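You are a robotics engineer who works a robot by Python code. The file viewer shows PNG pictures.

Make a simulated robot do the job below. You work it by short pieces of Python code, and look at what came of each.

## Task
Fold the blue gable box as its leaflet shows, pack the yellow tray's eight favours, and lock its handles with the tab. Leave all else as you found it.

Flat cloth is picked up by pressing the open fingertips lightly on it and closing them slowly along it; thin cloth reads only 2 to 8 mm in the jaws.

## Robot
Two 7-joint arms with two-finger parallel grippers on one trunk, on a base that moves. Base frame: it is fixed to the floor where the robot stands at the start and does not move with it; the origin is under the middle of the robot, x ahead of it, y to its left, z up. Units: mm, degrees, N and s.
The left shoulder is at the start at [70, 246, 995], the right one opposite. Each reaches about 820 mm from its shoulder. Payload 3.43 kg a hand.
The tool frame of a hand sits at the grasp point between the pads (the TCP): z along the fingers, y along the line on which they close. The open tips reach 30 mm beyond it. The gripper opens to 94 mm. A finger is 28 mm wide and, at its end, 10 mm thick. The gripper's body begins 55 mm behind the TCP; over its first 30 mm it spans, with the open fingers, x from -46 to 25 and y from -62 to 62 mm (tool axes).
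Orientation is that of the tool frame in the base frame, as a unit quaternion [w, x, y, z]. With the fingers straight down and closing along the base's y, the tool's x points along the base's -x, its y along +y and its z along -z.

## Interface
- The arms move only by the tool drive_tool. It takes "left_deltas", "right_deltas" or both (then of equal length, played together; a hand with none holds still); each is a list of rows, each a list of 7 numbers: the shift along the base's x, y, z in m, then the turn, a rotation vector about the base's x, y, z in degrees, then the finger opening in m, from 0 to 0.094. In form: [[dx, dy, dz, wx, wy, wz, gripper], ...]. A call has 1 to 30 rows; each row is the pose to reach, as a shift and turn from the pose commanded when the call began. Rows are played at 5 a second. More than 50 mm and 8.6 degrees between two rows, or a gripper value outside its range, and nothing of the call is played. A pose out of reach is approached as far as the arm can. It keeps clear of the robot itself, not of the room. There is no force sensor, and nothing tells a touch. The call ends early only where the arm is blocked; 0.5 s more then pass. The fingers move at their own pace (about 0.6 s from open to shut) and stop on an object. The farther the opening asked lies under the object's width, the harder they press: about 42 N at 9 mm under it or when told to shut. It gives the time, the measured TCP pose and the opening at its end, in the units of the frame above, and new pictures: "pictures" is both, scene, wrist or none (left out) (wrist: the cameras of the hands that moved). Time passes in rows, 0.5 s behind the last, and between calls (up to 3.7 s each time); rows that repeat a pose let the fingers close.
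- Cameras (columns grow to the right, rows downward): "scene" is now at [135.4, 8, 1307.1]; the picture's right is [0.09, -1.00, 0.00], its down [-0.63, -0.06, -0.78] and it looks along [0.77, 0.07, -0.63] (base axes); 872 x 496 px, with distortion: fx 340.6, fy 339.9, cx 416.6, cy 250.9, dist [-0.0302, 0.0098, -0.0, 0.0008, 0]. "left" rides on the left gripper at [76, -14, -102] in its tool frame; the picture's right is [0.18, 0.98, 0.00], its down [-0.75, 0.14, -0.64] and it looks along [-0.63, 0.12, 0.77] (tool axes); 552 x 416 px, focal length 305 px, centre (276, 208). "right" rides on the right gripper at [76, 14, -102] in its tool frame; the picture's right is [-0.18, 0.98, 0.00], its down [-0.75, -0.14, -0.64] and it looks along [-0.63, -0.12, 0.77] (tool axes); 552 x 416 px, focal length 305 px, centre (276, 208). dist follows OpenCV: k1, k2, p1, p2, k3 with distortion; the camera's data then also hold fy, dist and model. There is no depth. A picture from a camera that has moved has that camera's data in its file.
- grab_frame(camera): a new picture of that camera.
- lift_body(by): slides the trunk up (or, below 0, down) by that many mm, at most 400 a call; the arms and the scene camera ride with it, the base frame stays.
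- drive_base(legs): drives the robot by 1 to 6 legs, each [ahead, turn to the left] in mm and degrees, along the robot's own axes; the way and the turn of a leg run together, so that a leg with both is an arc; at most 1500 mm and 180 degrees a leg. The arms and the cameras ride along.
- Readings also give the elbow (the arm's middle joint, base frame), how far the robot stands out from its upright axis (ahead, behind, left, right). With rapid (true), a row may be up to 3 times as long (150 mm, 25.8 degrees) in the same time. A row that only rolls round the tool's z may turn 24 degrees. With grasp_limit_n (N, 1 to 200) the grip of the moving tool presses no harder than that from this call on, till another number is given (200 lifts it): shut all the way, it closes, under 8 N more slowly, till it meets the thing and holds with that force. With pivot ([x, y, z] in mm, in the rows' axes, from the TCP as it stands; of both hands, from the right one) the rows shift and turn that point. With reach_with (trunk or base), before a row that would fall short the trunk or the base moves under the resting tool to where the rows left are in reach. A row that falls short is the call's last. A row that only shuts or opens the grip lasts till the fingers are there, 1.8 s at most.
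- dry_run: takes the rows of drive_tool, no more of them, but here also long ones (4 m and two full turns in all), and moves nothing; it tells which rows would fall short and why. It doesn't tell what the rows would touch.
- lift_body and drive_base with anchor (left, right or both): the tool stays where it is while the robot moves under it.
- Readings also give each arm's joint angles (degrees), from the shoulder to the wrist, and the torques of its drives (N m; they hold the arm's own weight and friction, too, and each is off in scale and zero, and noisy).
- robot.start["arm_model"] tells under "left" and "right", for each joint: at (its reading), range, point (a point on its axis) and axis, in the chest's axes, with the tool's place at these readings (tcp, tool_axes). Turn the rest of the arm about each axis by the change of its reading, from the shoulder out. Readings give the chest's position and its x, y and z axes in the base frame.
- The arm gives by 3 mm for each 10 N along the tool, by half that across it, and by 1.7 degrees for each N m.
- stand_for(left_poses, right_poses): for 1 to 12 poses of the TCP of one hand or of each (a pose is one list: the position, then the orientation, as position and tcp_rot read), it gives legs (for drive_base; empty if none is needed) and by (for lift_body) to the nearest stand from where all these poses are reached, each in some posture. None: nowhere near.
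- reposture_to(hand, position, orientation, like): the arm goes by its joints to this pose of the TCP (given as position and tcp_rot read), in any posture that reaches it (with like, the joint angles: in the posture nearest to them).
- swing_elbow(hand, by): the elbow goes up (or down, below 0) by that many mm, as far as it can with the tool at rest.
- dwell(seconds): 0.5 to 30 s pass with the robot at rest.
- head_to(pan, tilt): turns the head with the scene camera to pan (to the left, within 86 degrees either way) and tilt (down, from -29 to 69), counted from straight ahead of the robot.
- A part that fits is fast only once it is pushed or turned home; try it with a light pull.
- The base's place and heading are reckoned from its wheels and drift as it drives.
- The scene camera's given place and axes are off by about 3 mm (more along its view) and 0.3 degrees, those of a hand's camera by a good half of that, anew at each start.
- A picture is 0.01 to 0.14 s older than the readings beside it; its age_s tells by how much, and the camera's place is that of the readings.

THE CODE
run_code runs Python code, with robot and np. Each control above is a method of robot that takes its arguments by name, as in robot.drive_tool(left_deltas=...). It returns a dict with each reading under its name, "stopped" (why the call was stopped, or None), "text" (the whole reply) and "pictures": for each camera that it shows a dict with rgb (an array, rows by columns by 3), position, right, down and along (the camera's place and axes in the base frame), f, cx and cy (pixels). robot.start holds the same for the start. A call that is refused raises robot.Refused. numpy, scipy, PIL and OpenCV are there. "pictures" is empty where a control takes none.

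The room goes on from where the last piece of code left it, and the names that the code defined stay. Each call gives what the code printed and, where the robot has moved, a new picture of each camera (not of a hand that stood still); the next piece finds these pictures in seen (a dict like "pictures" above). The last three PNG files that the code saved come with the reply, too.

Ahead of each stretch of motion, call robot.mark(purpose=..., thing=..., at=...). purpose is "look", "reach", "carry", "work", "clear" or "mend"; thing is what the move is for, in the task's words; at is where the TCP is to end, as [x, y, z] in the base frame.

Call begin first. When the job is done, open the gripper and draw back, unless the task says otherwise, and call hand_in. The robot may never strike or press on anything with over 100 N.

Request:
begin()

```text
The code runs in /workdir/runs/start0.
time_s: 0.0
left_position: [511.4, 166.0, 1012.6]
left_tcp_rot: [0.0, 0.0, 1.0, 0.001]
left_width: 94.2
left_joint angles: [161.8, -0.9, 12.1, 87.1, 23.2, -89.3, 38.9]
left_joint torques: [11.64, 3.23, -0.82, -5.68, 0.15, 0.02, 0.06]
left_elbow: [188.0, 233.9, 1259.2]
right_position: [438.4, -182.6, 980.7]
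right_tcp_rot: [0.0, 0.0, 1.0, -0.001]
right_width: 94.0
right_joint angles: [169.6, 17.0, 21.7, 109.0, 2.2, -81.3, 50.7]
right_joint torques: [12.36, 1.22, 2.62, -8.73, 0.0, 0.19, 0.05]
right_elbow: [147.6, -319.1, 1268.2]
trunk travel left (down, up): [-575.0, 265.0]
robot x, y, heading: [1.8, 0.1, 0.1]
stands out: [570.0, 272.0, 309.0, 388.0]
chest position: [-0.3, -0.0, 995.0]
chest axes: [[1.0, 0.0, -0.0001], [0.0, 1.0, 0.0], [0.0001, 0.0, 1.0]]
head pan, tilt: [5.4, 39.1]
at 0 s; pictures: scene, right, left
```

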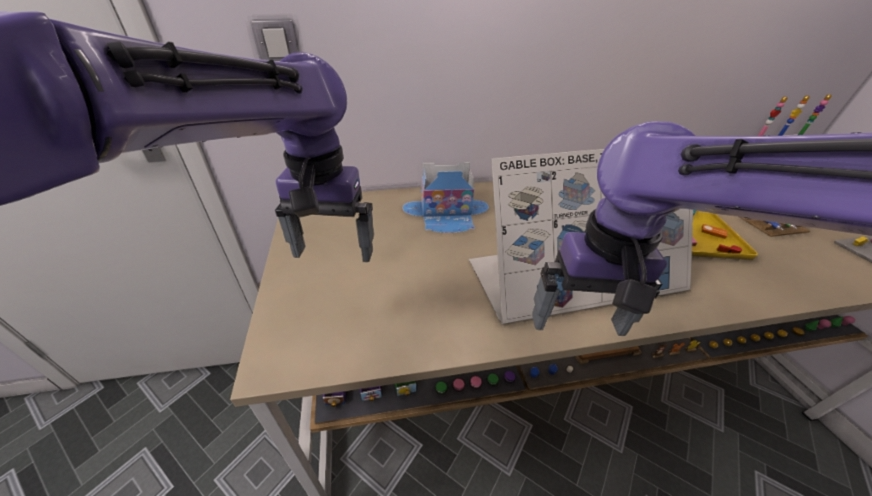

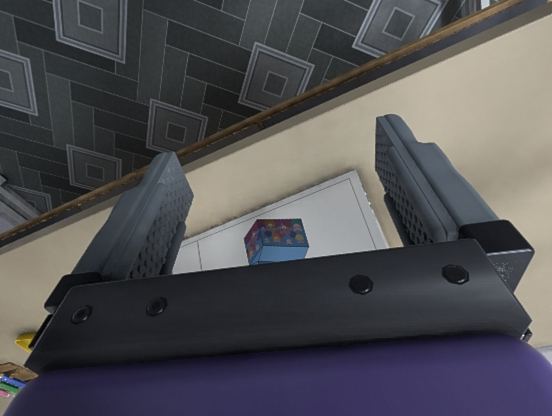

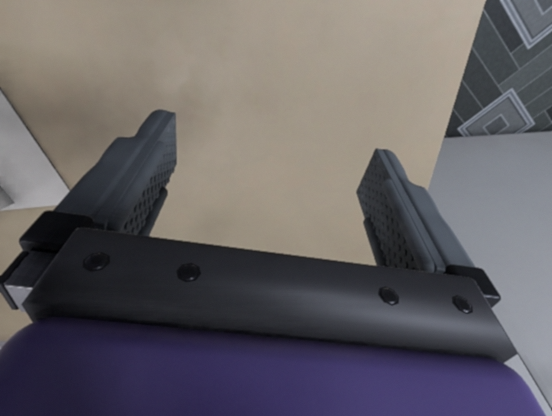

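```python
from PIL import Image
import cv2, json
s=robot.start
print({k:v for k,v in s.items() if k not in('pictures','text')})
for k,p in s['pictures'].items():
    print(k,{a:b for a,b in p.items() if a!='rgb'})
def crop(p,box,sc,name):
    im=Image.fromarray(p['rgb'] if isinstance(p,dict) else p).crop(box)
    im=im.resize((int(im.width*sc),int(im.height*sc)),Image.BICUBIC); im.save(name)
p=s['pictures']['scene']
crop(p,(380,130,720,340),4,'a.png')
crop(p,(390,150,500,245),9,'b.png')
```

```text
{'stopped': None, 'time_s': 0.0, 'left_position': [511.4, 166.0, 1012.6], 'left_tcp_rot': [0.0, 0.0, 1.0, 0.001], 'left_width': 94.2, 'left_joint angles': [161.8, -0.9, 12.1, 87.1, 23.2, -89.3, 38.9], 'left_joint torques': [11.64, 3.23, -0.82, -5.68, 0.15, 0.02, 0.06], 'left_elbow': [188.0, 233.9, 1259.2], 'right_position': [438.4, -182.6, 980.7], 'right_tcp_rot': [0.0, 0.0, 1.0, -0.001], 'right_width': 94.0, 'right_joint angles': [169.6, 17.0, 21.7, 109.0, 2.2, -81.3, 50.7], 'right_joint torques': [12.36, 1.22, 2.62, -8.73, 0.0, 0.19, 0.05], 'right_elbow': [147.6, -319.1, 1268.2], 'trunk travel left (down, up)': [-575.0, 265.0], 'robot x, y, heading': [1.8, 0.1, 0.1], 'stands out': [570.0, 272.0, 309.0, 388.0], 'chest position': [-0.3, -0.0, 995.0], 'chest axes': [[1.0, 0.0, -0.0001], [0.0, 1.0, 0.0], [0.0001, 0.0, 1.0]], 'head pan, tilt': [5.4, 39.1], 'arm_model': {'left': {'at': [161.82, -0.89, 12.11, 87.08, 23.25, -89.27, 38.86], 'range': [[-66.0, 170.0], [-23.0, 147.0], [-147.0, 147.0], [2.0, 144.0], [-164.0, 164.0], [-164.0, 164.0], [-172.0, 172.0]], 'point': [[69.9, 177.1, 0.1], [69.9, 246.3, 0.1], [97.0, 245.0, 82.6], [187.7, 235.6, 266.0], [296.4, 212.9, 266.9], [510.8, 165.1, 207.9], [510.8, 165.1, 152.9]], 'axis': [[0.0, -1.0, 0.0], [-0.9501, 0.0, 0.3119], [-0.3119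, 0.0156, -0.95], [0.2041, 0.9776, -0.051], [-0.9426, 0.2103, 0.2593], [-0.5435, -0.6743, 0.4999], [-0.0005, 0.0, 1.0]], 'slides': [False, False, False, False, False, False, False], 'tcp': [510.9, 165.1, 17.9], 'tool_axes': [[-1.0, 0.0, -0.0005], [0.0, 1.0, 0.0], [0.0005, 0.0, -1.0]]}, 'right': {'at': [169.6, 17.01, 21.69, 108.97, 2.15, -81.25, 50.71], 'range': [[-66.0, 170.0], [-23.0, 147.0], [-147.0, 147.0], [2.0, 144.0], [-164.0, 164.0], [-164.0, 164.0], [-172.0, 172.0]], 'point': [[69.9, -177.0, 0.1], [69.9, -246.3, 0.1], [84.9, -271.7, 81.8], [147.5, -320.5, 270.6], [249.8, -279.3, 257.5], [437.8, -181.6, 174.7], [437.9, -181.7, 119.7]], 'axis': [[0.0, -1.0, 0.0], [0.9836, 0.0, -0.1804], [0.1725, -0.2925, 0.9406], [-0.3145, 0.8885, 0.334], [0.8266, 0.4294, -0.3638], [0.6705, -0.5489, -0.4993], [0.0009, -0.0006, -1.0]], 'slides': [False, False, False, False, False, False, False], 'tcp': [438.0, -181.8, -15.3], 'tool_axes': [[-1.0, 0.0002, -0.0009], [0.0002, 1.0, -0.0006], [0.0009, -0.0006, -1.0]]}}}
scene {'position': array([ 135.4,    8. , 1307.1]), 'right': array([ 0.0937, -0.9956,  0.    ]), 'down': array([-0.6283, -0.0591, -0.7757]), 'along': array([ 0.7723,  0.0727, -0.6311]), 'f': 340.6, 'cx': 416.6, 'cy': 250.9, 'fy': 339.9, 'dist': array([-0.0302,  0.0098, -0.    ,  0.0008,  0.    ]), 'model': 'radial', 'age_s': 0.034}
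right {'position': array([ 362.7, -168.4, 1081.1]), 'right': array([ 0.1825,  0.9832, -0.0012]), 'down': array([ 0.7528, -0.139 ,  0.6435]), 'along': array([ 0.6325, -0.1184, -0.7655]), 'f': 304.7, 'cx': 276.0, 'cy': 208.0, 'age_s': 0.025}
left {'position': array([ 433.9,  150.5, 1114.7]), 'right': array([-1.835e-01,  9.830e-01,  1.000e-04]), 'down': array([0.7536, 0.1406, 0.6421]), 'along': array([ 0.6311,  0.1179, -0.7666]), 'f': 304.7, 'cx': 276.0, 'cy': 208.0, 'age_s': 0.027}
at 0 s; pictures: a.png, b.png
```

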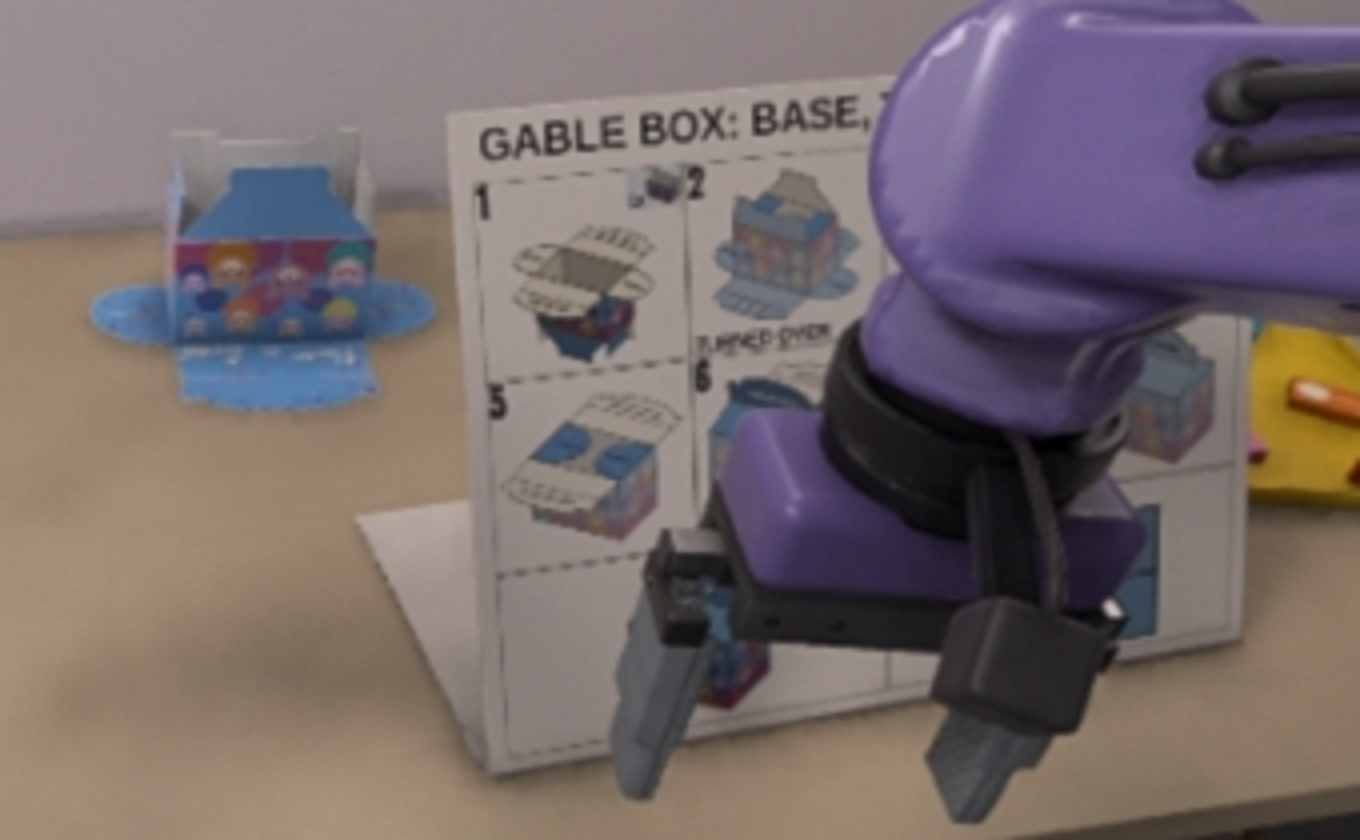

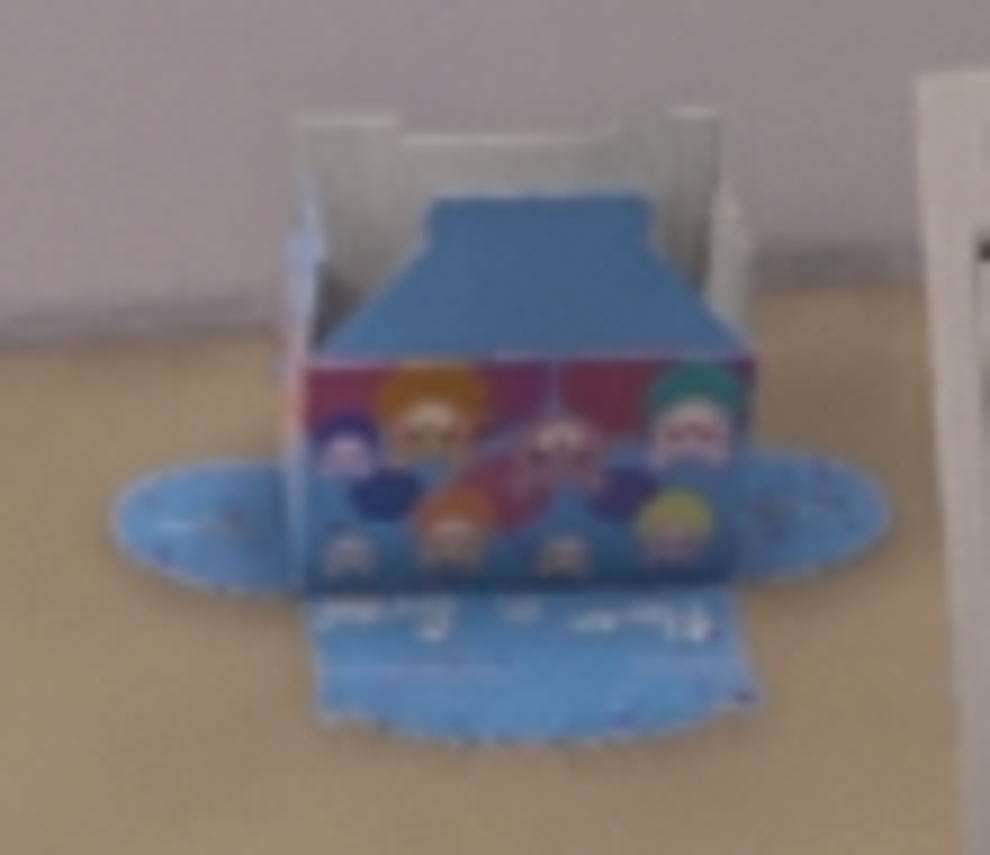

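```python
from scipy.spatial.transform import Rotation as Rot
def ray(p,u,v):
    fx=p['f']; fy=p.get('fy',fx)
    if 'dist' in p:
        K=np.array([[fx,0,p['cx']],[0,fy,p['cy']],[0,0,1.]])
        x,y=cv2.undistortPoints(np.array([[[u,v]]],float),K,np.array(p['dist'],float))[0,0]
    else: x,y=(u-p['cx'])/fx,(v-p['cy'])/fy
    d=x*np.array(p['right'])+y*np.array(p['down'])+np.array(p['along'])
    return np.array(p['position'],float),d/np.linalg.norm(d)
def proj(p,X):
    X=np.atleast_2d(np.array(X,float))-p['position']
    x=X@p['right']/(X@p['along']); y=X@p['down']/(X@p['along'])
    if 'dist' in p:
        k1,k2,p1,p2,k3=p['dist']; r2=x*x+y*y; g=1+k1*r2+k2*r2**2+k3*r2**3
        x,y=x*g+2*p1*x*y+p2*(r2+2*x*x),y*g+p1*(r2+2*y*y)+2*p2*x*y
    return np.c_[p['f']*x+p['cx'],p.get('fy',p['f'])*y+p['cy']]
def onz(p,u,v,z):
    o,d=ray(p,u,v); return o+d*(z-o[2])/d[2]
def tri(*obs):
    A=np.zeros((3,3));b=np.zeros(3);rs=[]
    for p,u,v in obs:
        o,d=ray(p,u,v);M=np.eye(3)-np.outer(d,d);A+=M;b+=M@o;rs.append((o,M))
    X=np.linalg.solve(A,b)
    return X,[round(float(np.linalg.norm(M@(X-o))),1) for o,M in rs]
np.set_printoptions(precision=1,suppress=True,linewidth=160)
S0=s['pictures']['scene'];R0=s['pictures']['right'];L0=s['pictures']['left']
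for z in (700,730,750,780,800):
    print(z,'front scene',onz(S0,232,400,z),onz(S0,600,346,z),'right',onz(R0,5,252,z),onz(R0,548,10,z),'| left edge',onz(S0,276,220,z),onz(L0,484,5,z),onz(L0,433,190,z))
    print('   leaflet',onz(S0,502,323,z),onz(S0,691,290,z),onz(R0,357,170,z),'box',onz(S0,424,215,z),onz(S0,472,214,z))
```

```text
700 front scene [409.9 377.4 700. ] [ 596.6 -338.1  700. ] right [ 691.2 -743.3  700. ] [461.2 104.9 700. ] | left edge [992.5 540.8 700. ] [435.2 391.9 700. ] [687.5 468.1 700. ]
   leaflet [ 640.4 -137.   700. ] [ 787.8 -621.   700. ] [627.2 -96.2 700. ] box [1064.8   71.4  700. ] [1085.6  -84.1  700. ]
730 front scene [396.4 359.1 730. ] [ 573.8 -321.   730. ] right [ 665.4 -698.   730. ] [453.5  83.4 730. ] | left edge [950.1 514.5 730. ] [435.1 374.4 730. ] [669.2 445.1 730. ]
   leaflet [ 615.4 -129.8  730. ] [ 755.6 -589.9  730. ] [ 606.3 -101.9  730. ] box [1018.9   68.2  730. ] [1038.6  -79.5  730. ]
750 front scene [387.3 346.9 750. ] [ 558.6 -309.6  750. ] right [ 648.1 -667.8  750. ] [448.3  69.  750. ] | left edge [921.9 496.9 750. ] [435.  362.8 750. ] [657.  429.8 750. ]
   leaflet [ 598.8 -125.   750. ] [ 734.1 -569.2  750. ] [ 592.5 -105.7  750. ] box [988.3  66.1 750. ] [1007.3  -76.5  750. ]
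780 front scene [373.8 328.7 780. ] [ 535.8 -292.5  780. ] right [ 622.3 -622.6  780. ] [440.5  47.5 780. ] | left edge [879.5 470.6 780. ] [435.  345.3 780. ] [638.6 406.8 780. ]
   leaflet [ 573.9 -117.9  780. ] [ 701.8 -538.1  780. ] [ 571.6 -111.4  780. ] box [942.4  63.  780. ] [960.4 -71.9 780. ]
800 front scene [364.7 316.5 800. ] [ 520.6 -281.1  800. ] right [ 605.  -592.4  800. ] [435.4  33.2 800. ] | left edge [851.3 453.1 800. ] [434.9 333.7 800. ] [626.4 391.5 800. ]
   leaflet [ 557.2 -113.1  800. ] [ 680.3 -517.4  800. ] [ 557.8 -115.1  800. ] box [911.7  60.9 800. ] [929.1 -68.9 800. ]
at 0 s; pictures: none, as the robot has not moved
```

```python
def q2R(q): return Rot.from_quat([q[1],q[2],q[3],q[0]])
def R2q(R): q=R.as_quat(); return [float(q[3]),float(q[0]),float(q[1]),float(q[2])]
DOWN=q2R([0,0,1,0])
def Rx(a): return Rot.from_euler('x',a,degrees=True)
def Ry(a): return Rot.from_euler('y',a,degrees=True)
def Rz(a): return Rot.from_euler('z',a,degrees=True)
last=dict(s)
cmd={}
def sync(r,hands=('left','right')):
    for h in hands:
        g=cmd[h][2] if h in cmd else 94.
        cmd[h]=[np.array(r[h+'_position'],float),q2R(r[h+'_tcp_rot']),g]
sync(s)
def interp(start,wps,step=40,ang=7.5):
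    # wps: (pos,R,grip[,n]) ; returns list of absolute poses
    out=[];p0,R0_,g0=start
    for w in wps:
        p=np.array(w[0],float) if w[0] is not None else p0; R=w[1] if w[1] is not None else R0_; g=w[2] if w[2] is not None else g0
        rv=(R*R0_.inv()).as_rotvec()
        n=max(1,int(np.ceil(np.linalg.norm(p-p0)/step-1e-6)),int(np.ceil(np.degrees(np.linalg.norm(rv))/ang-1e-6)))
        if len(w)>3: n=max(n,w[3])
        for i in range(1,n+1):
            t=i/n; out.append((p0+(p-p0)*t,Rot.from_rotvec(rv*t)*R0_,g0+(g-g0)*t))
        p0,R0_,g0=p,R,g
    return out
def rows(h,poses):
    p0,R0_,_=cmd[h]
    return [[*map(float,(p-p0)/1000),*map(float,np.degrees((R*R0_.inv()).as_rotvec())),float(np.clip(g,0,94))/1000] for p,R,g in poses]
def show(r,hands=('left','right')):
    for h in hands:
        R=q2R(r[h+'_tcp_rot']).as_matrix()
        print(h,r[h+'_position'],'w',r[h+'_width'],'z',np.round(R[:,2],2).tolist(),'x',np.round(R[:,0],2).tolist(),'J',r[h+'_joint angles'],'elb',r[h+'_elbow'],'err',(np.array(r[h+'_position'])-cmd[h][0]))
    print('t',r['time_s'],'stopped',r['stopped'],'chest',r['chest position'],'base',r['robot x, y, heading'])
def play(L=None,R=None,pictures='both',quiet=False,**kw):
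    global last
    P={h:list(x) for h,x in (('left',L),('right',R)) if x}
    n=max(len(x) for x in P.values())
    for h in P: P[h]+= [P[h][-1]]*(n-len(P[h]))
    for i in range(0,n,30):
        a={h+'_deltas':rows(h,P[h][i:i+30]) for h in P}
        r=robot.drive_tool(**a,pictures=pictures if i+30>=n else 'none',**kw); last=r
        for h in P: cmd[h]=list(P[h][min(i+30,n)-1])
        if r['stopped']:
            print('STOPPED',r['text']); show(r,P.keys()); sync(r,P.keys()); return r
    if not quiet: show(r,P.keys())
    return r
def go(L=None,R=None,step=40,ang=7.5,**kw):
    return play(interp(cmd['left'],L,step,ang) if L else None, interp(cmd['right'],R,step,ang) if R else None,**kw)
def dry(h,wps,step=100,ang=20):
    r=robot.dry_run(**{h+'_deltas':rows(h,interp(cmd[h],wps,step,ang))}); print(r['text']); return r
CAM={'left':(np.array([76,-14,-102.]),),'right':(np.array([76,14,-102.]),)}
for h,p in (('left',L0),('right',R0)):
    Rm=q2R(s[h+'_tcp_rot']).as_matrix()
    CAM[h]=dict(position=Rm.T@(p['position']-s[h+'_position']),right=Rm.T@p['right'],down=Rm.T@p['down'],along=Rm.T@p['along'])
def camat(h,pos,R):
    M=R.as_matrix();c=CAM[h]
    return dict(position=np.array(pos)+M@c['position'],right=M@c['right'],down=M@c['down'],along=M@c['along'],f=304.7,cx=276.,cy=208.)
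print(tri((S0,502,323),(R0,357,170)))
A=onz(S0,502,323,795);B=onz(S0,691,290,795);print(A,B)
n=np.cross(B-A,[0,0,1]);n/=np.linalg.norm(n)
o,d=ray(S0,492,158); e=(B-A)/np.linalg.norm(B-A)
print('top-left if in the side plane',o+d*((A-o)@e)/(d@e),'normal',n*100)
Rl=Rz(17)*Ry(-55)
pos=np.array([440,-390,1010.])
c=camat('right',pos,Rl);print(c['position'],proj(c,[A,B,A+[50,15,280],B+[50,15,280]]))
dry('right',[(pos,Rl,94)])
```

```text
(array([ 561.1, -114.2,  795.3]), [0.0, 0.0])
[ 561.4 -114.3  795. ] [ 685.7 -522.6  795. ]
top-left if in the side plane [ 706.4  -70.1 1059.6] normal [-95.7 -29.1   0. ]
[ 556.1 -339.9 1014.4] [[ -646.2  -545.7]
 [ 2297.9 -2577.2]
 [ -102.3   364.6]
 [  970.7   262.6]]
right hand would fall short: row 4, 5, 6, 7 (row 4: joint 6 at its end (1 is at the shoulder); short by 32.0 mm and 19.0 degrees; another posture of the arm reaches the last pose; with reach_with the robot looks for a place from which the rows are in reach)
at 0 s; pictures: scene
```

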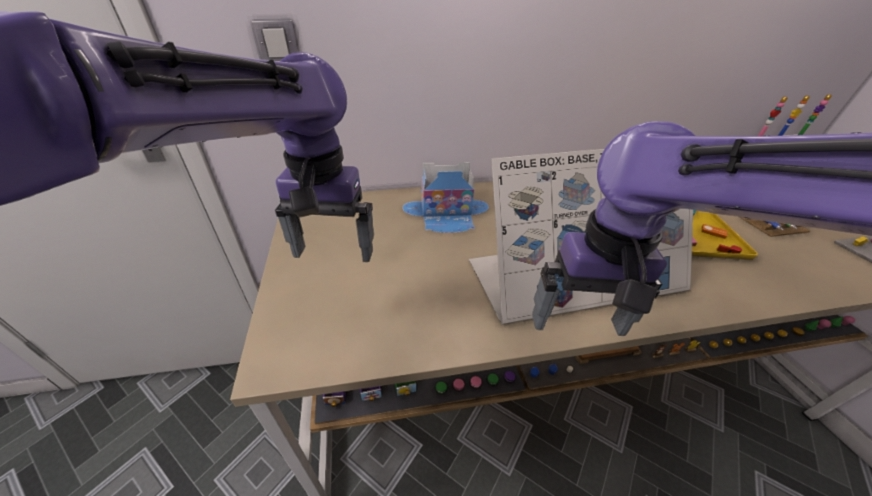

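```python
C=np.array([696,-296,927.])
def lookpose(h,campos,target,uv=(276,140)):
    # tool pose with the camera at campos, picture upside down, target at pixel uv
    c=CAM[h]; dt=c['along']+c['right']*(uv[0]-276)/304.7+c['down']*(uv[1]-208)/304.7; dt/=np.linalg.norm(dt)
    dw=np.array(target,float)-campos; dw/=np.linalg.norm(dw)
    R,_=Rot.align_vectors([dw,np.cross([0,0,1],dw)/np.linalg.norm(np.cross([0,0,1],dw))],[dt,c['right']],weights=[100,1])
    return np.array(campos)-R.apply(c['position']),R
pos,Rl=lookpose('right',np.array([410,-430,1085.]),C,(280,125))
print(pos,Rl.as_matrix()*100)
c=camat('right',pos,Rl);print(proj(c,[A,B,A+[145,44,265],B+[145,44,265]]))
r=dry('right',[(pos,Rl,94)])
```

```text
[ 521.9 -379.3 1054.6] [[-62.2 -53.6  57. ]
 [-48.7  83.5  25.4]
 [-61.3 -12.  -78.1]]
[[491.4 -11.3]
 [ 50.3 -71.4]
 [426.3 251.2]
 [ 91.7 246.5]]
every row is in reach
at 0 s; pictures: scene
```

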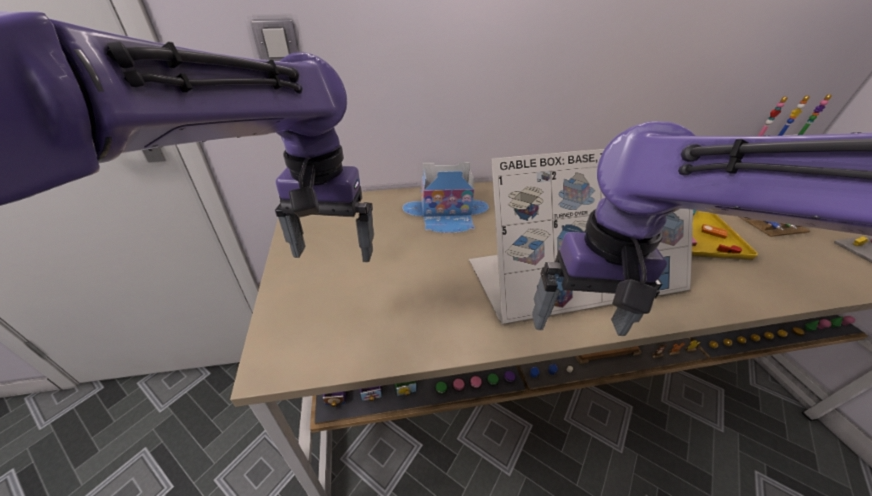

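```python
pos,Rl=lookpose('right',np.array([410,-440,1075.]),C,(280,150))
robot.mark(purpose='look',thing='leaflet',at=pos.tolist())
r=go(R=[(pos,Rl,94)])
S1=r['pictures']['scene'];R1=r['pictures']['right']
def rect(p,O,ex,ey,w,h,sc=3):
    U,V=np.meshgrid(np.arange(int(w*sc))/sc,np.arange(int(h*sc))/sc)
    X=O+U[...,None]*ex+V[...,None]*ey
    uv=proj(p,X.reshape(-1,3)).reshape(U.shape+(2,)).astype(np.float32)
    return cv2.remap(p['rgb'],uv[...,0],uv[...,1],cv2.INTER_CUBIC)
TL=np.array([706.4,-70.1,1059.6]);ey=(A-TL)/np.linalg.norm(A-TL)
Image.fromarray(rect(S1,TL-10*e-10*ey,e,ey,450,325)).save('a.png')
Image.fromarray(rect(R1,TL-10*e-10*ey,e,ey,450,325)).save('b.png')
```

```text
right [519.1, -387.0, 1039.7] w 94.0 z [0.52, 0.26, -0.81] x [-0.63, -0.52, -0.57] J [155.0, 77.7, 50.1, 101.0, -44.2, -90.2, 12.0] elb [122.6, -523.2, 1063.0] err [ 0.1 -0.1  0.8]
t 2.0 stopped None chest [-0.6, 0.6, 996.2] base [1.8, 0.1, 0.1]
at 2 s; pictures: scene, right, a.png, b.png
```

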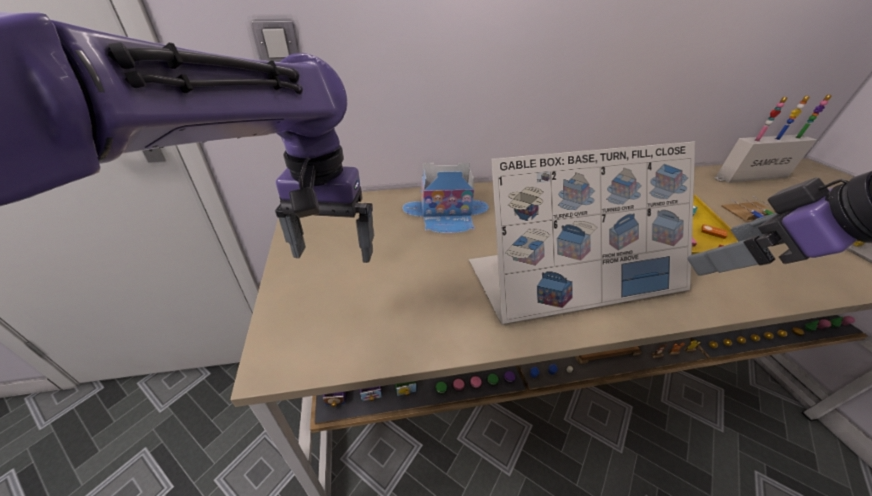

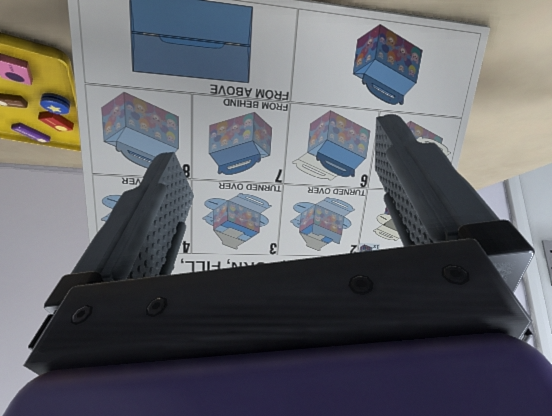

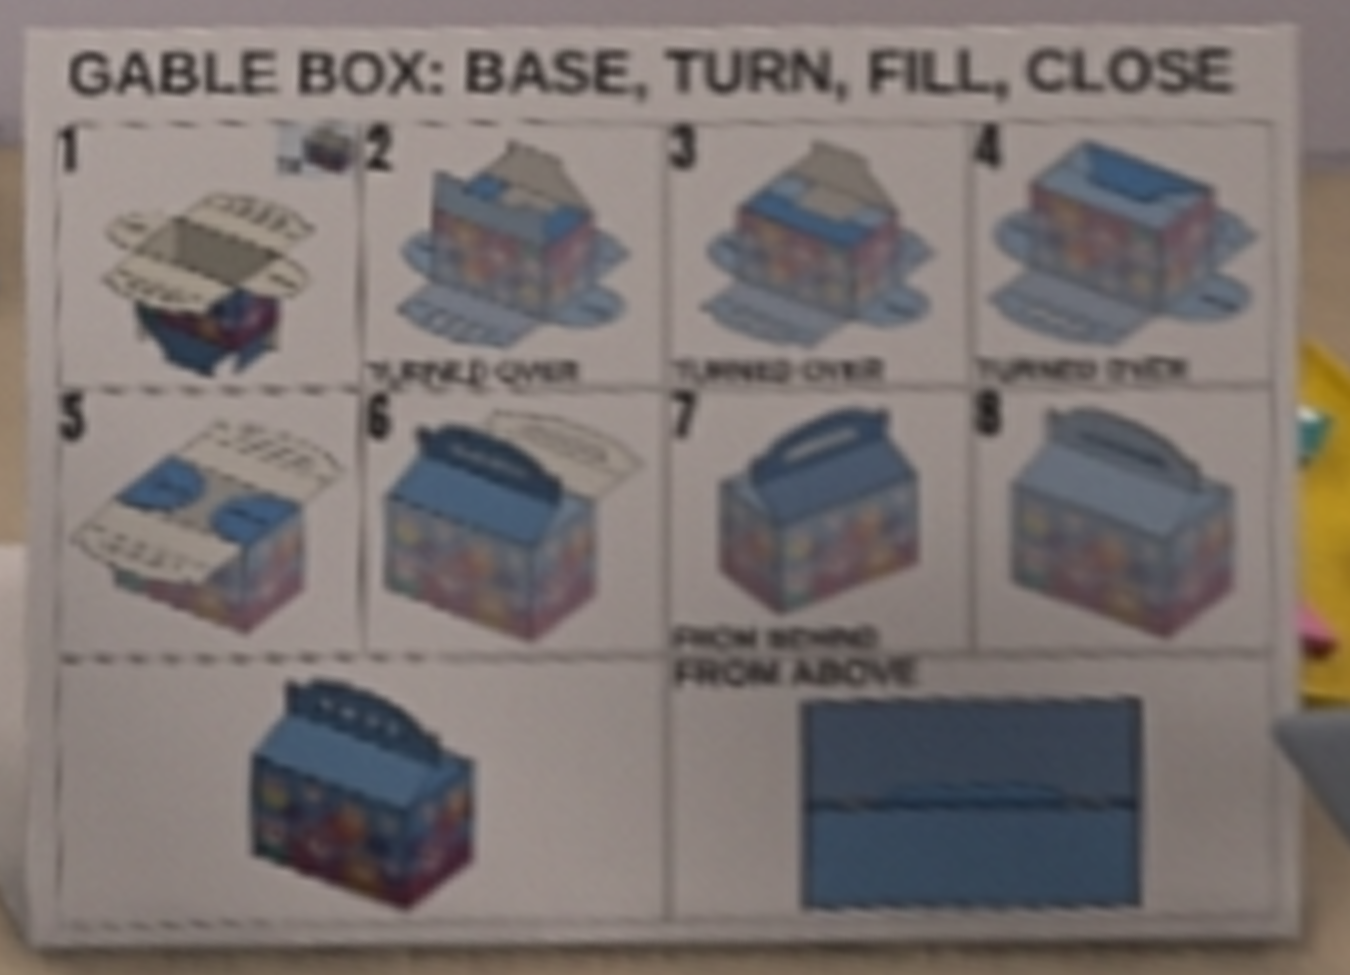

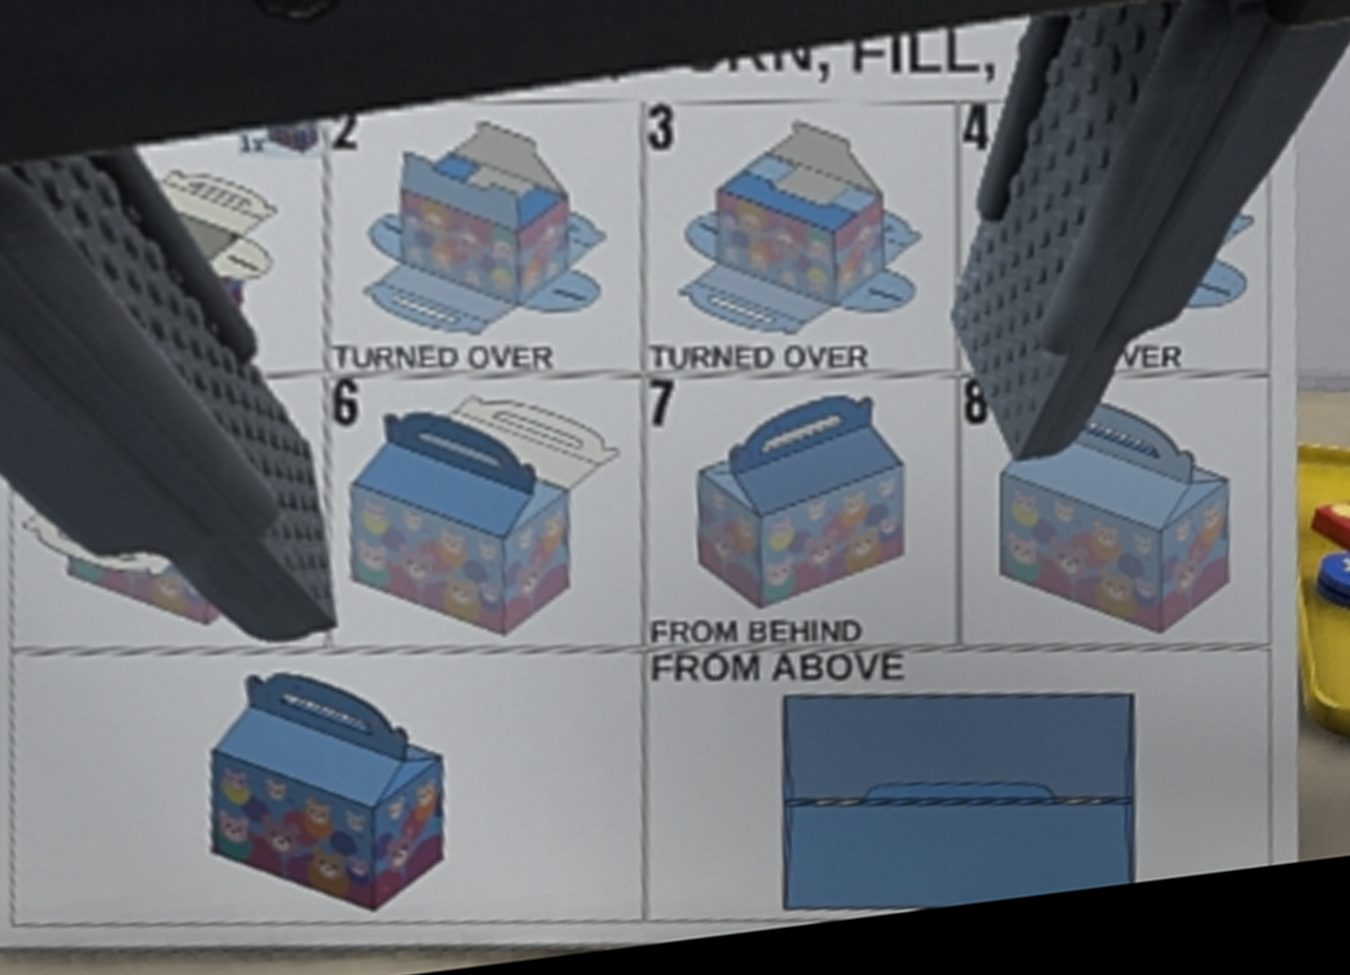

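```python
def avg(cam,n=6):
    fs=[robot.grab_frame(camera=cam)['pictures'][cam] for i in range(n)]
    p=dict(fs[-1]); p['rgb']=np.mean([f['rgb'].astype(float) for f in fs],0).round().astype(np.uint8); return p
R1=avg('right');S1=avg('scene')
def sharp(a,s=3,k=1.0):
    a=a.astype(np.float32);return np.clip(a+k*(a-cv2.GaussianBlur(a,(0,0),s)),0,255).astype(np.uint8)
Image.fromarray(sharp(rect(R1,TL+100*e+20*ey,e,ey,215,190,6.5),6)).save('a.png')
Image.fromarray(sharp(rect(R1,TL+200*e+110*ey,e,ey,215,190,6.5),6)).save('b.png')
Image.fromarray(sharp(rect(S1,TL+10*e+25*ey,e,ey,415,190,3.5),6,1.5)).save('c.png')
print(last['time_s'])
```

```text
2.0
at 2 s; pictures: a.png, b.png, c.png
```

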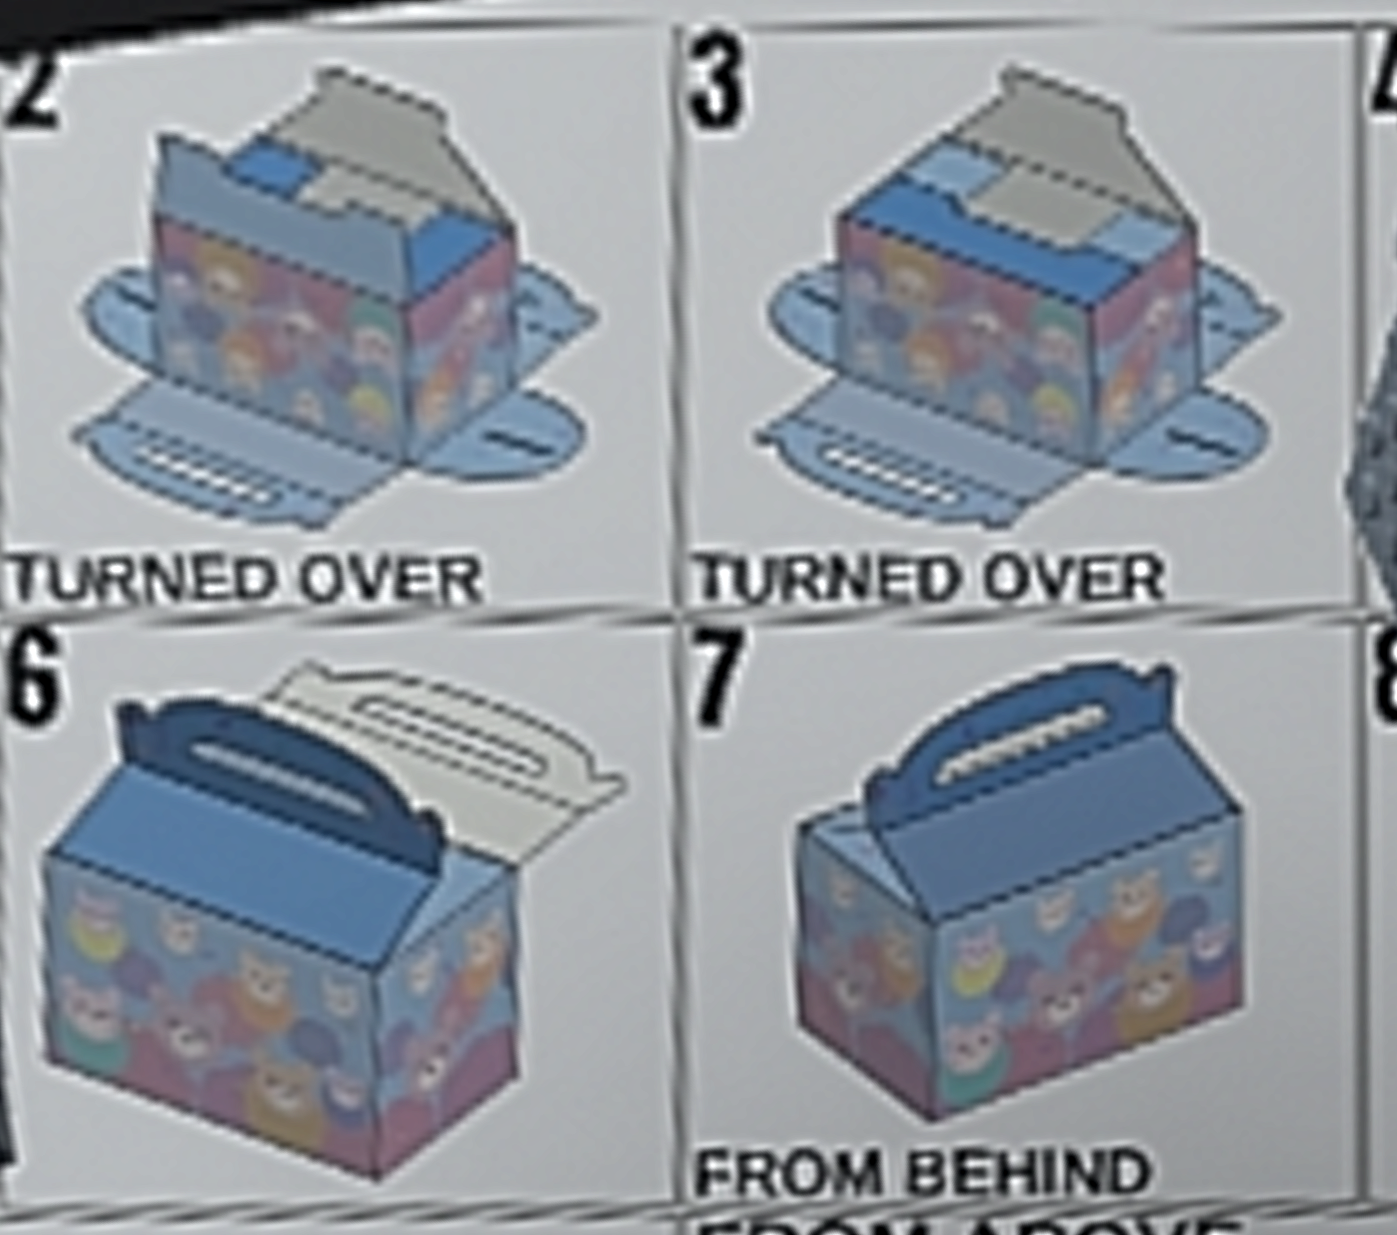

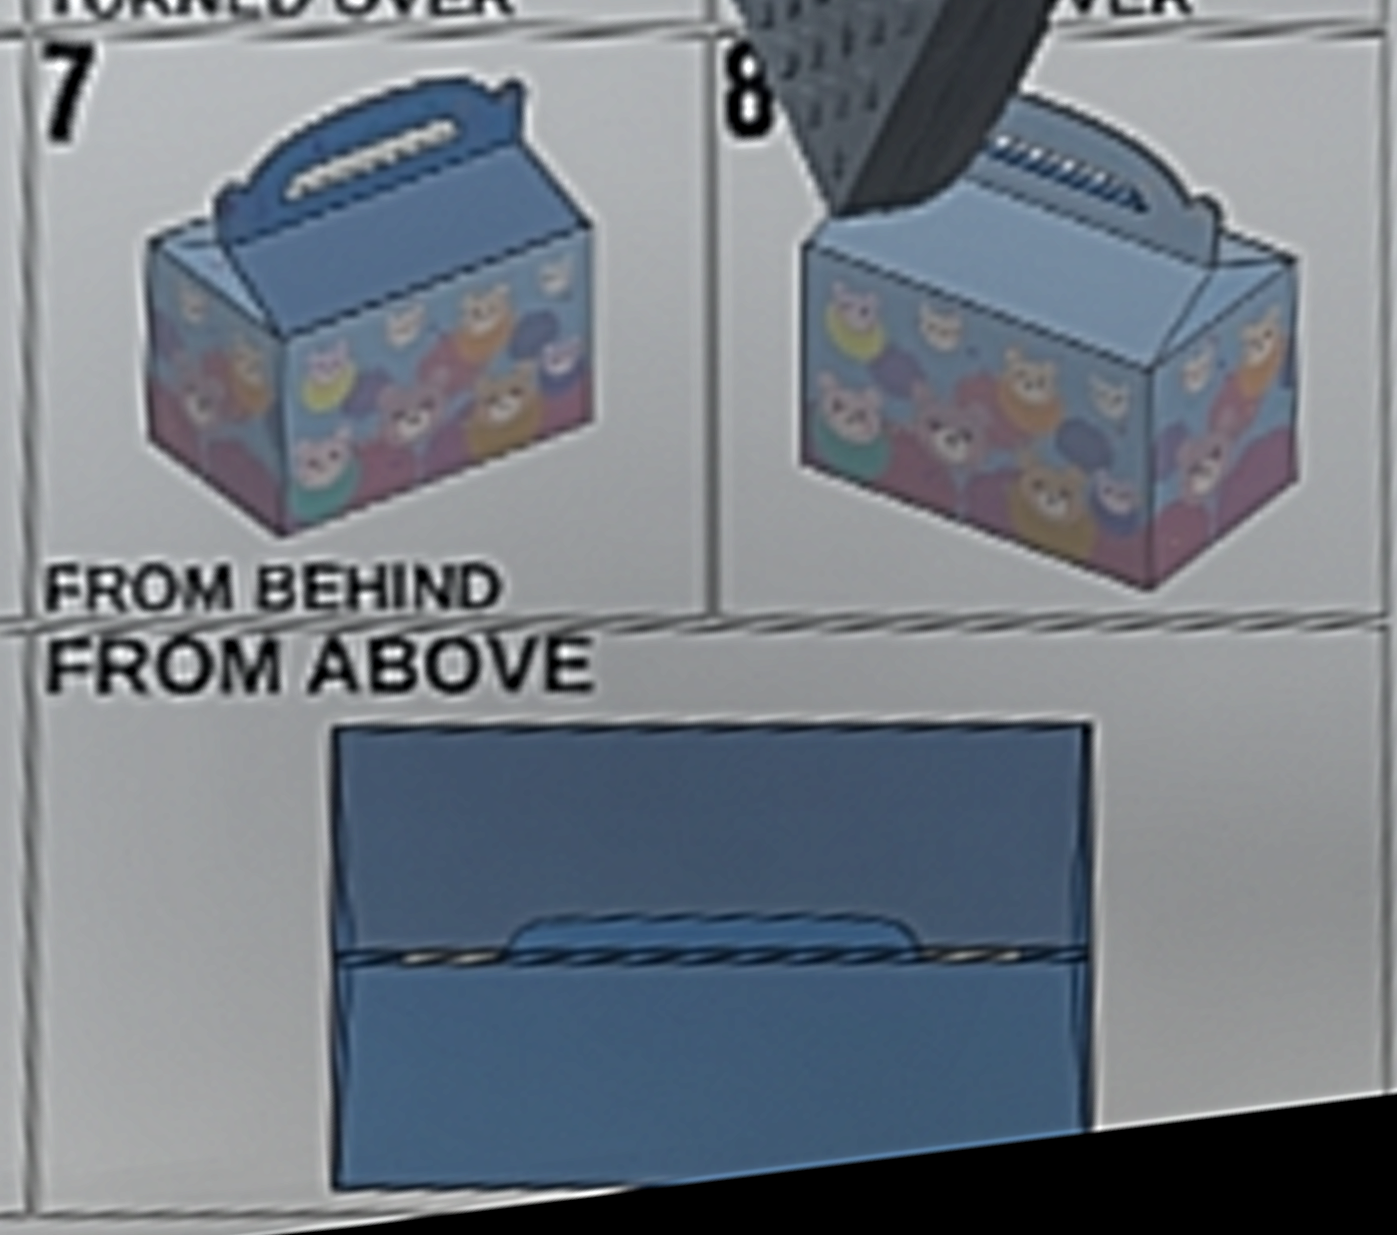

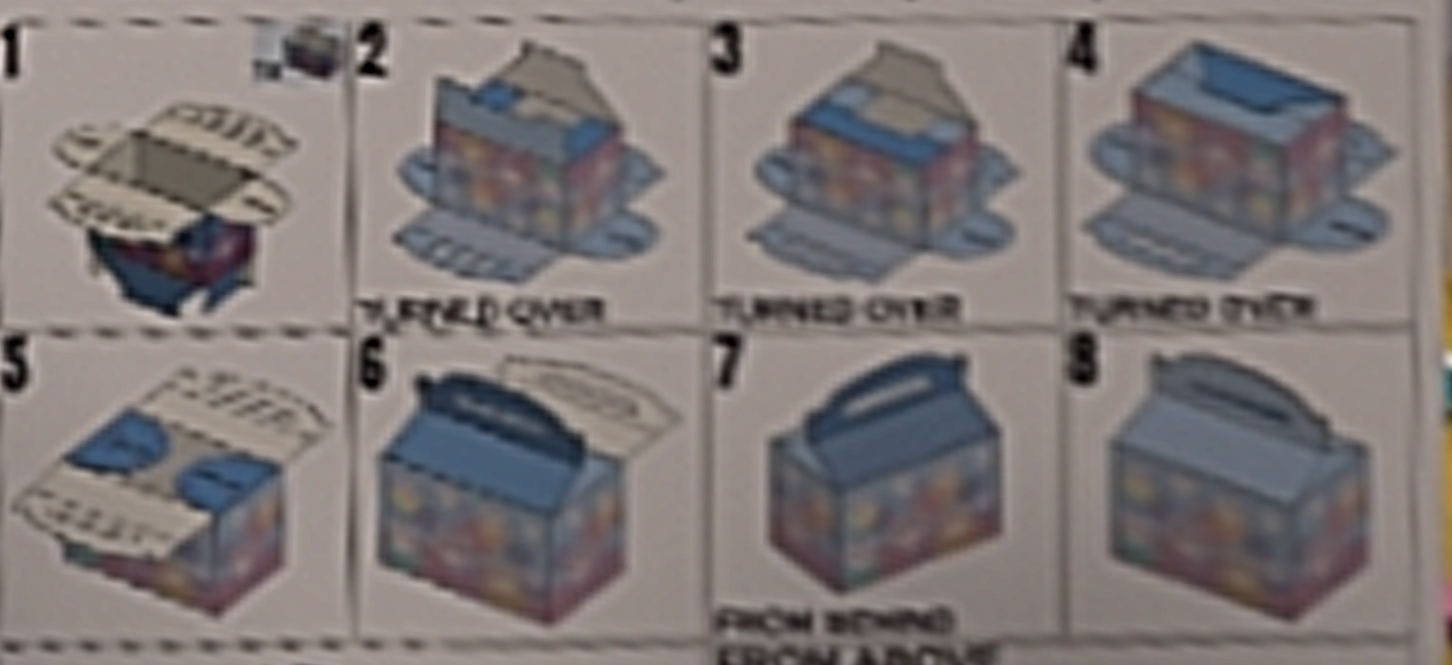

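```python
def topview(p,x0,x1,y0,y1,z=795,sc=1,grid=100):
    im=rect(p,np.array([x1,y1,z],float),np.array([0,-1,0.]),np.array([-1,0,0.]),y1-y0,x1-x0,sc).copy()
    if grid:
        for x in range(int(np.ceil(x0/grid)*grid),int(x1)+1,grid):
            v=int((x1-x)*sc);cv2.line(im,(0,v),(12,v),(255,255,0),1);cv2.putText(im,str(x),(14,v+4),0,0.4,(255,255,0),1)
            for y in range(int(np.ceil(y0/grid)*grid),int(y1)+1,grid): cv2.drawMarker(im,(int((y1-y)*sc),v),(0,255,0),0,5,1)
        for y in range(int(np.ceil(y0/grid)*grid),int(y1)+1,grid):
            u=int((y1-y)*sc);cv2.putText(im,str(y),(u-14,12),0,0.4,(255,255,0),1)
    return im
Image.fromarray(topview(S0,300,1500,-1300,600,sc=0.75)).save('a.png')
crop(S1,(390,150,500,245),10,'b.png')
crop(S0,(660,80,872,330),4,'c.png')
```

```text
at 2 s; pictures: a.png, b.png, c.png
```

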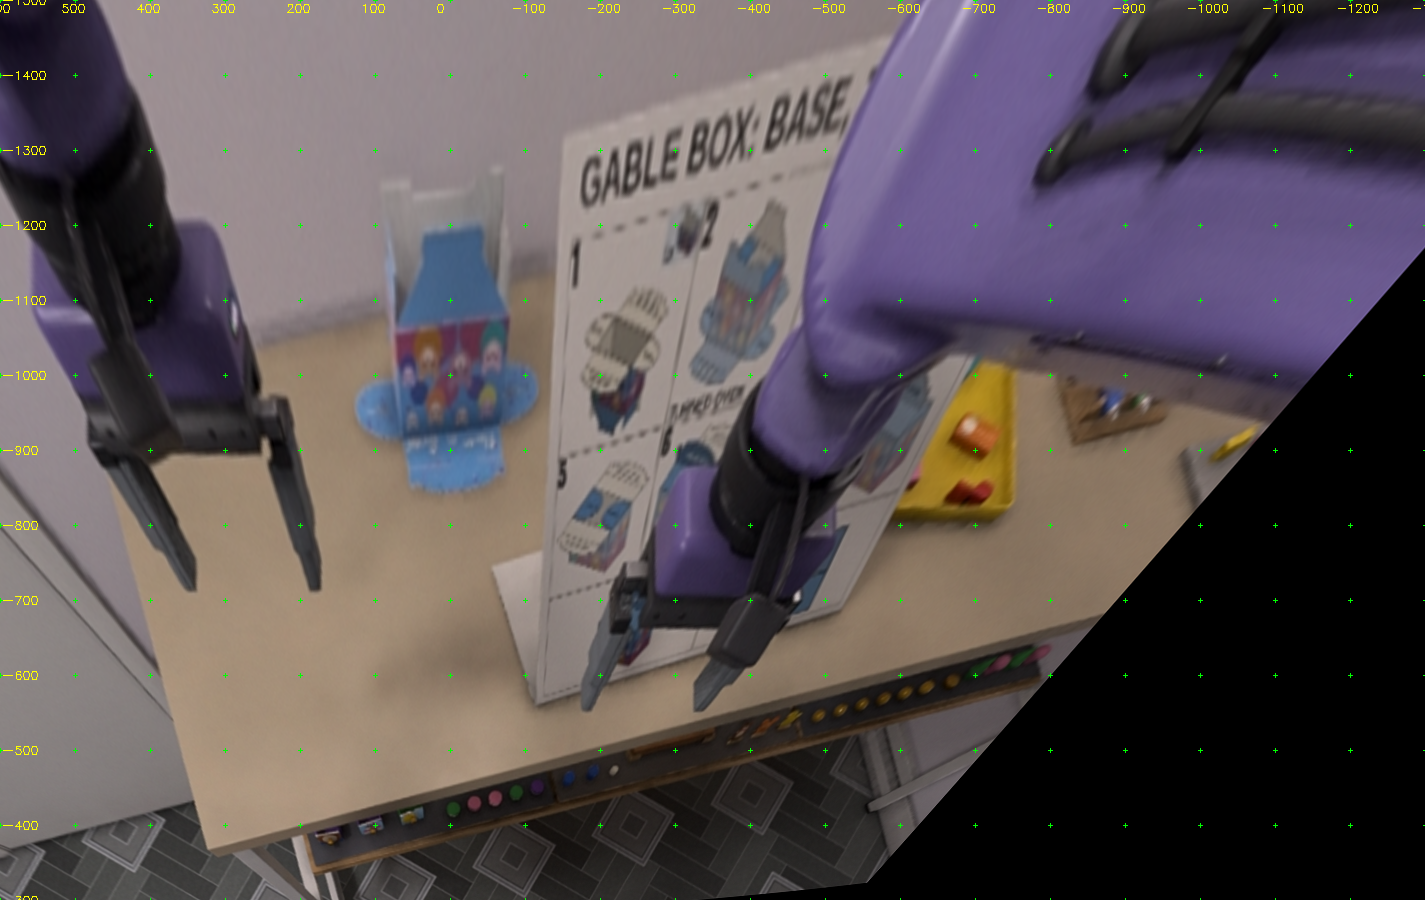

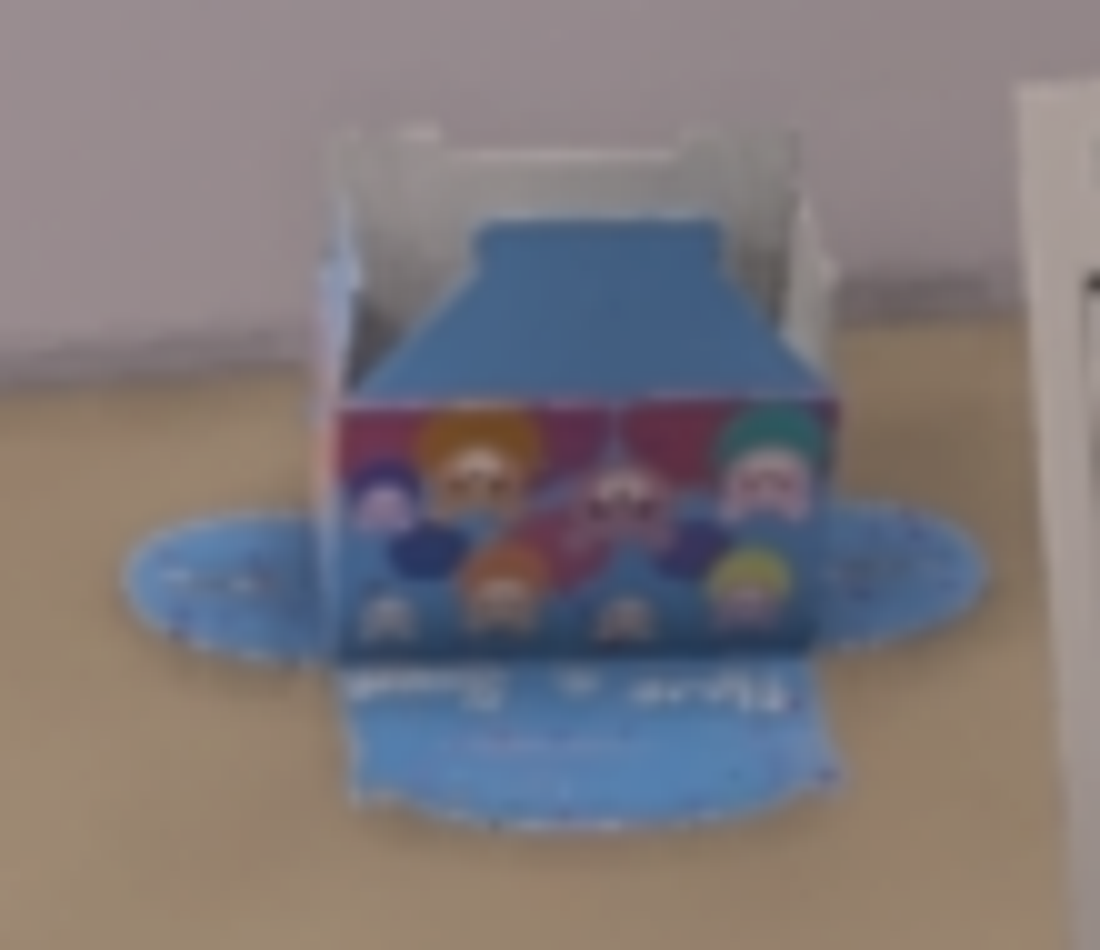

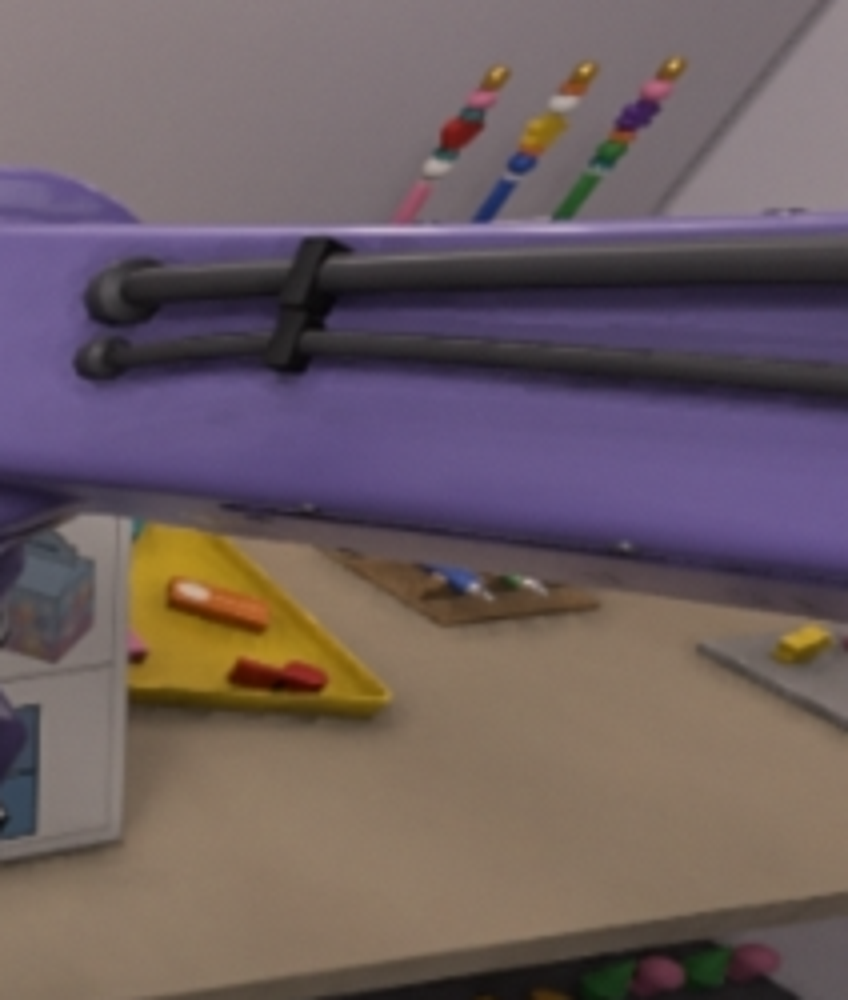

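```python
robot.mark(purpose='look',thing='blue gable box',at=cmd['left'][0].tolist())
r=robot.head_to(pan=8,tilt=54);last=r
S2=r['pictures']['scene'];print({a:b for a,b in S2.items() if a!='rgb'}, r['stands out'])
for z in (450,550,650,700):
    print(z,onz(S0,312,430,z),onz(S0,600,383,z),onz(R0,5,238,z),onz(R0,515,2,z))
```

```text
{'position': array([ 122.5,    9.9, 1287. ]), 'right': array([ 0.1, -1. , -0. ]), 'down': array([-0.8, -0.1, -0.6]), 'along': array([ 0.6,  0.1, -0.8]), 'f': 340.6, 'cx': 416.6, 'cy': 250.9, 'fy': 339.9, 'dist': array([-0.,  0., -0.,  0.,  0.]), 'model': 'radial', 'age_s': 0.024} [576.0, 272.0, 309.0, 591.0]
450 [470.8 295.7 450. ] [ 663.3 -442.7  450. ] [  852.7 -1074.5   450. ] [502.8 223.9 450. ]
550 [431.7 262.2 550. ] [ 601.7 -390.1  550. ] [ 775.  -930.9  550. ] [480.6 161.7 550. ]
650 [392.5 228.6 650. ] [ 540.1 -337.5  650. ] [ 697.4 -787.3  650. ] [458.4  99.5 650. ]
700 [373.  211.8 700. ] [ 509.3 -311.2  700. ] [ 658.6 -715.6  700. ] [447.3  68.5 700. ]
at 3 s; pictures: scene
```

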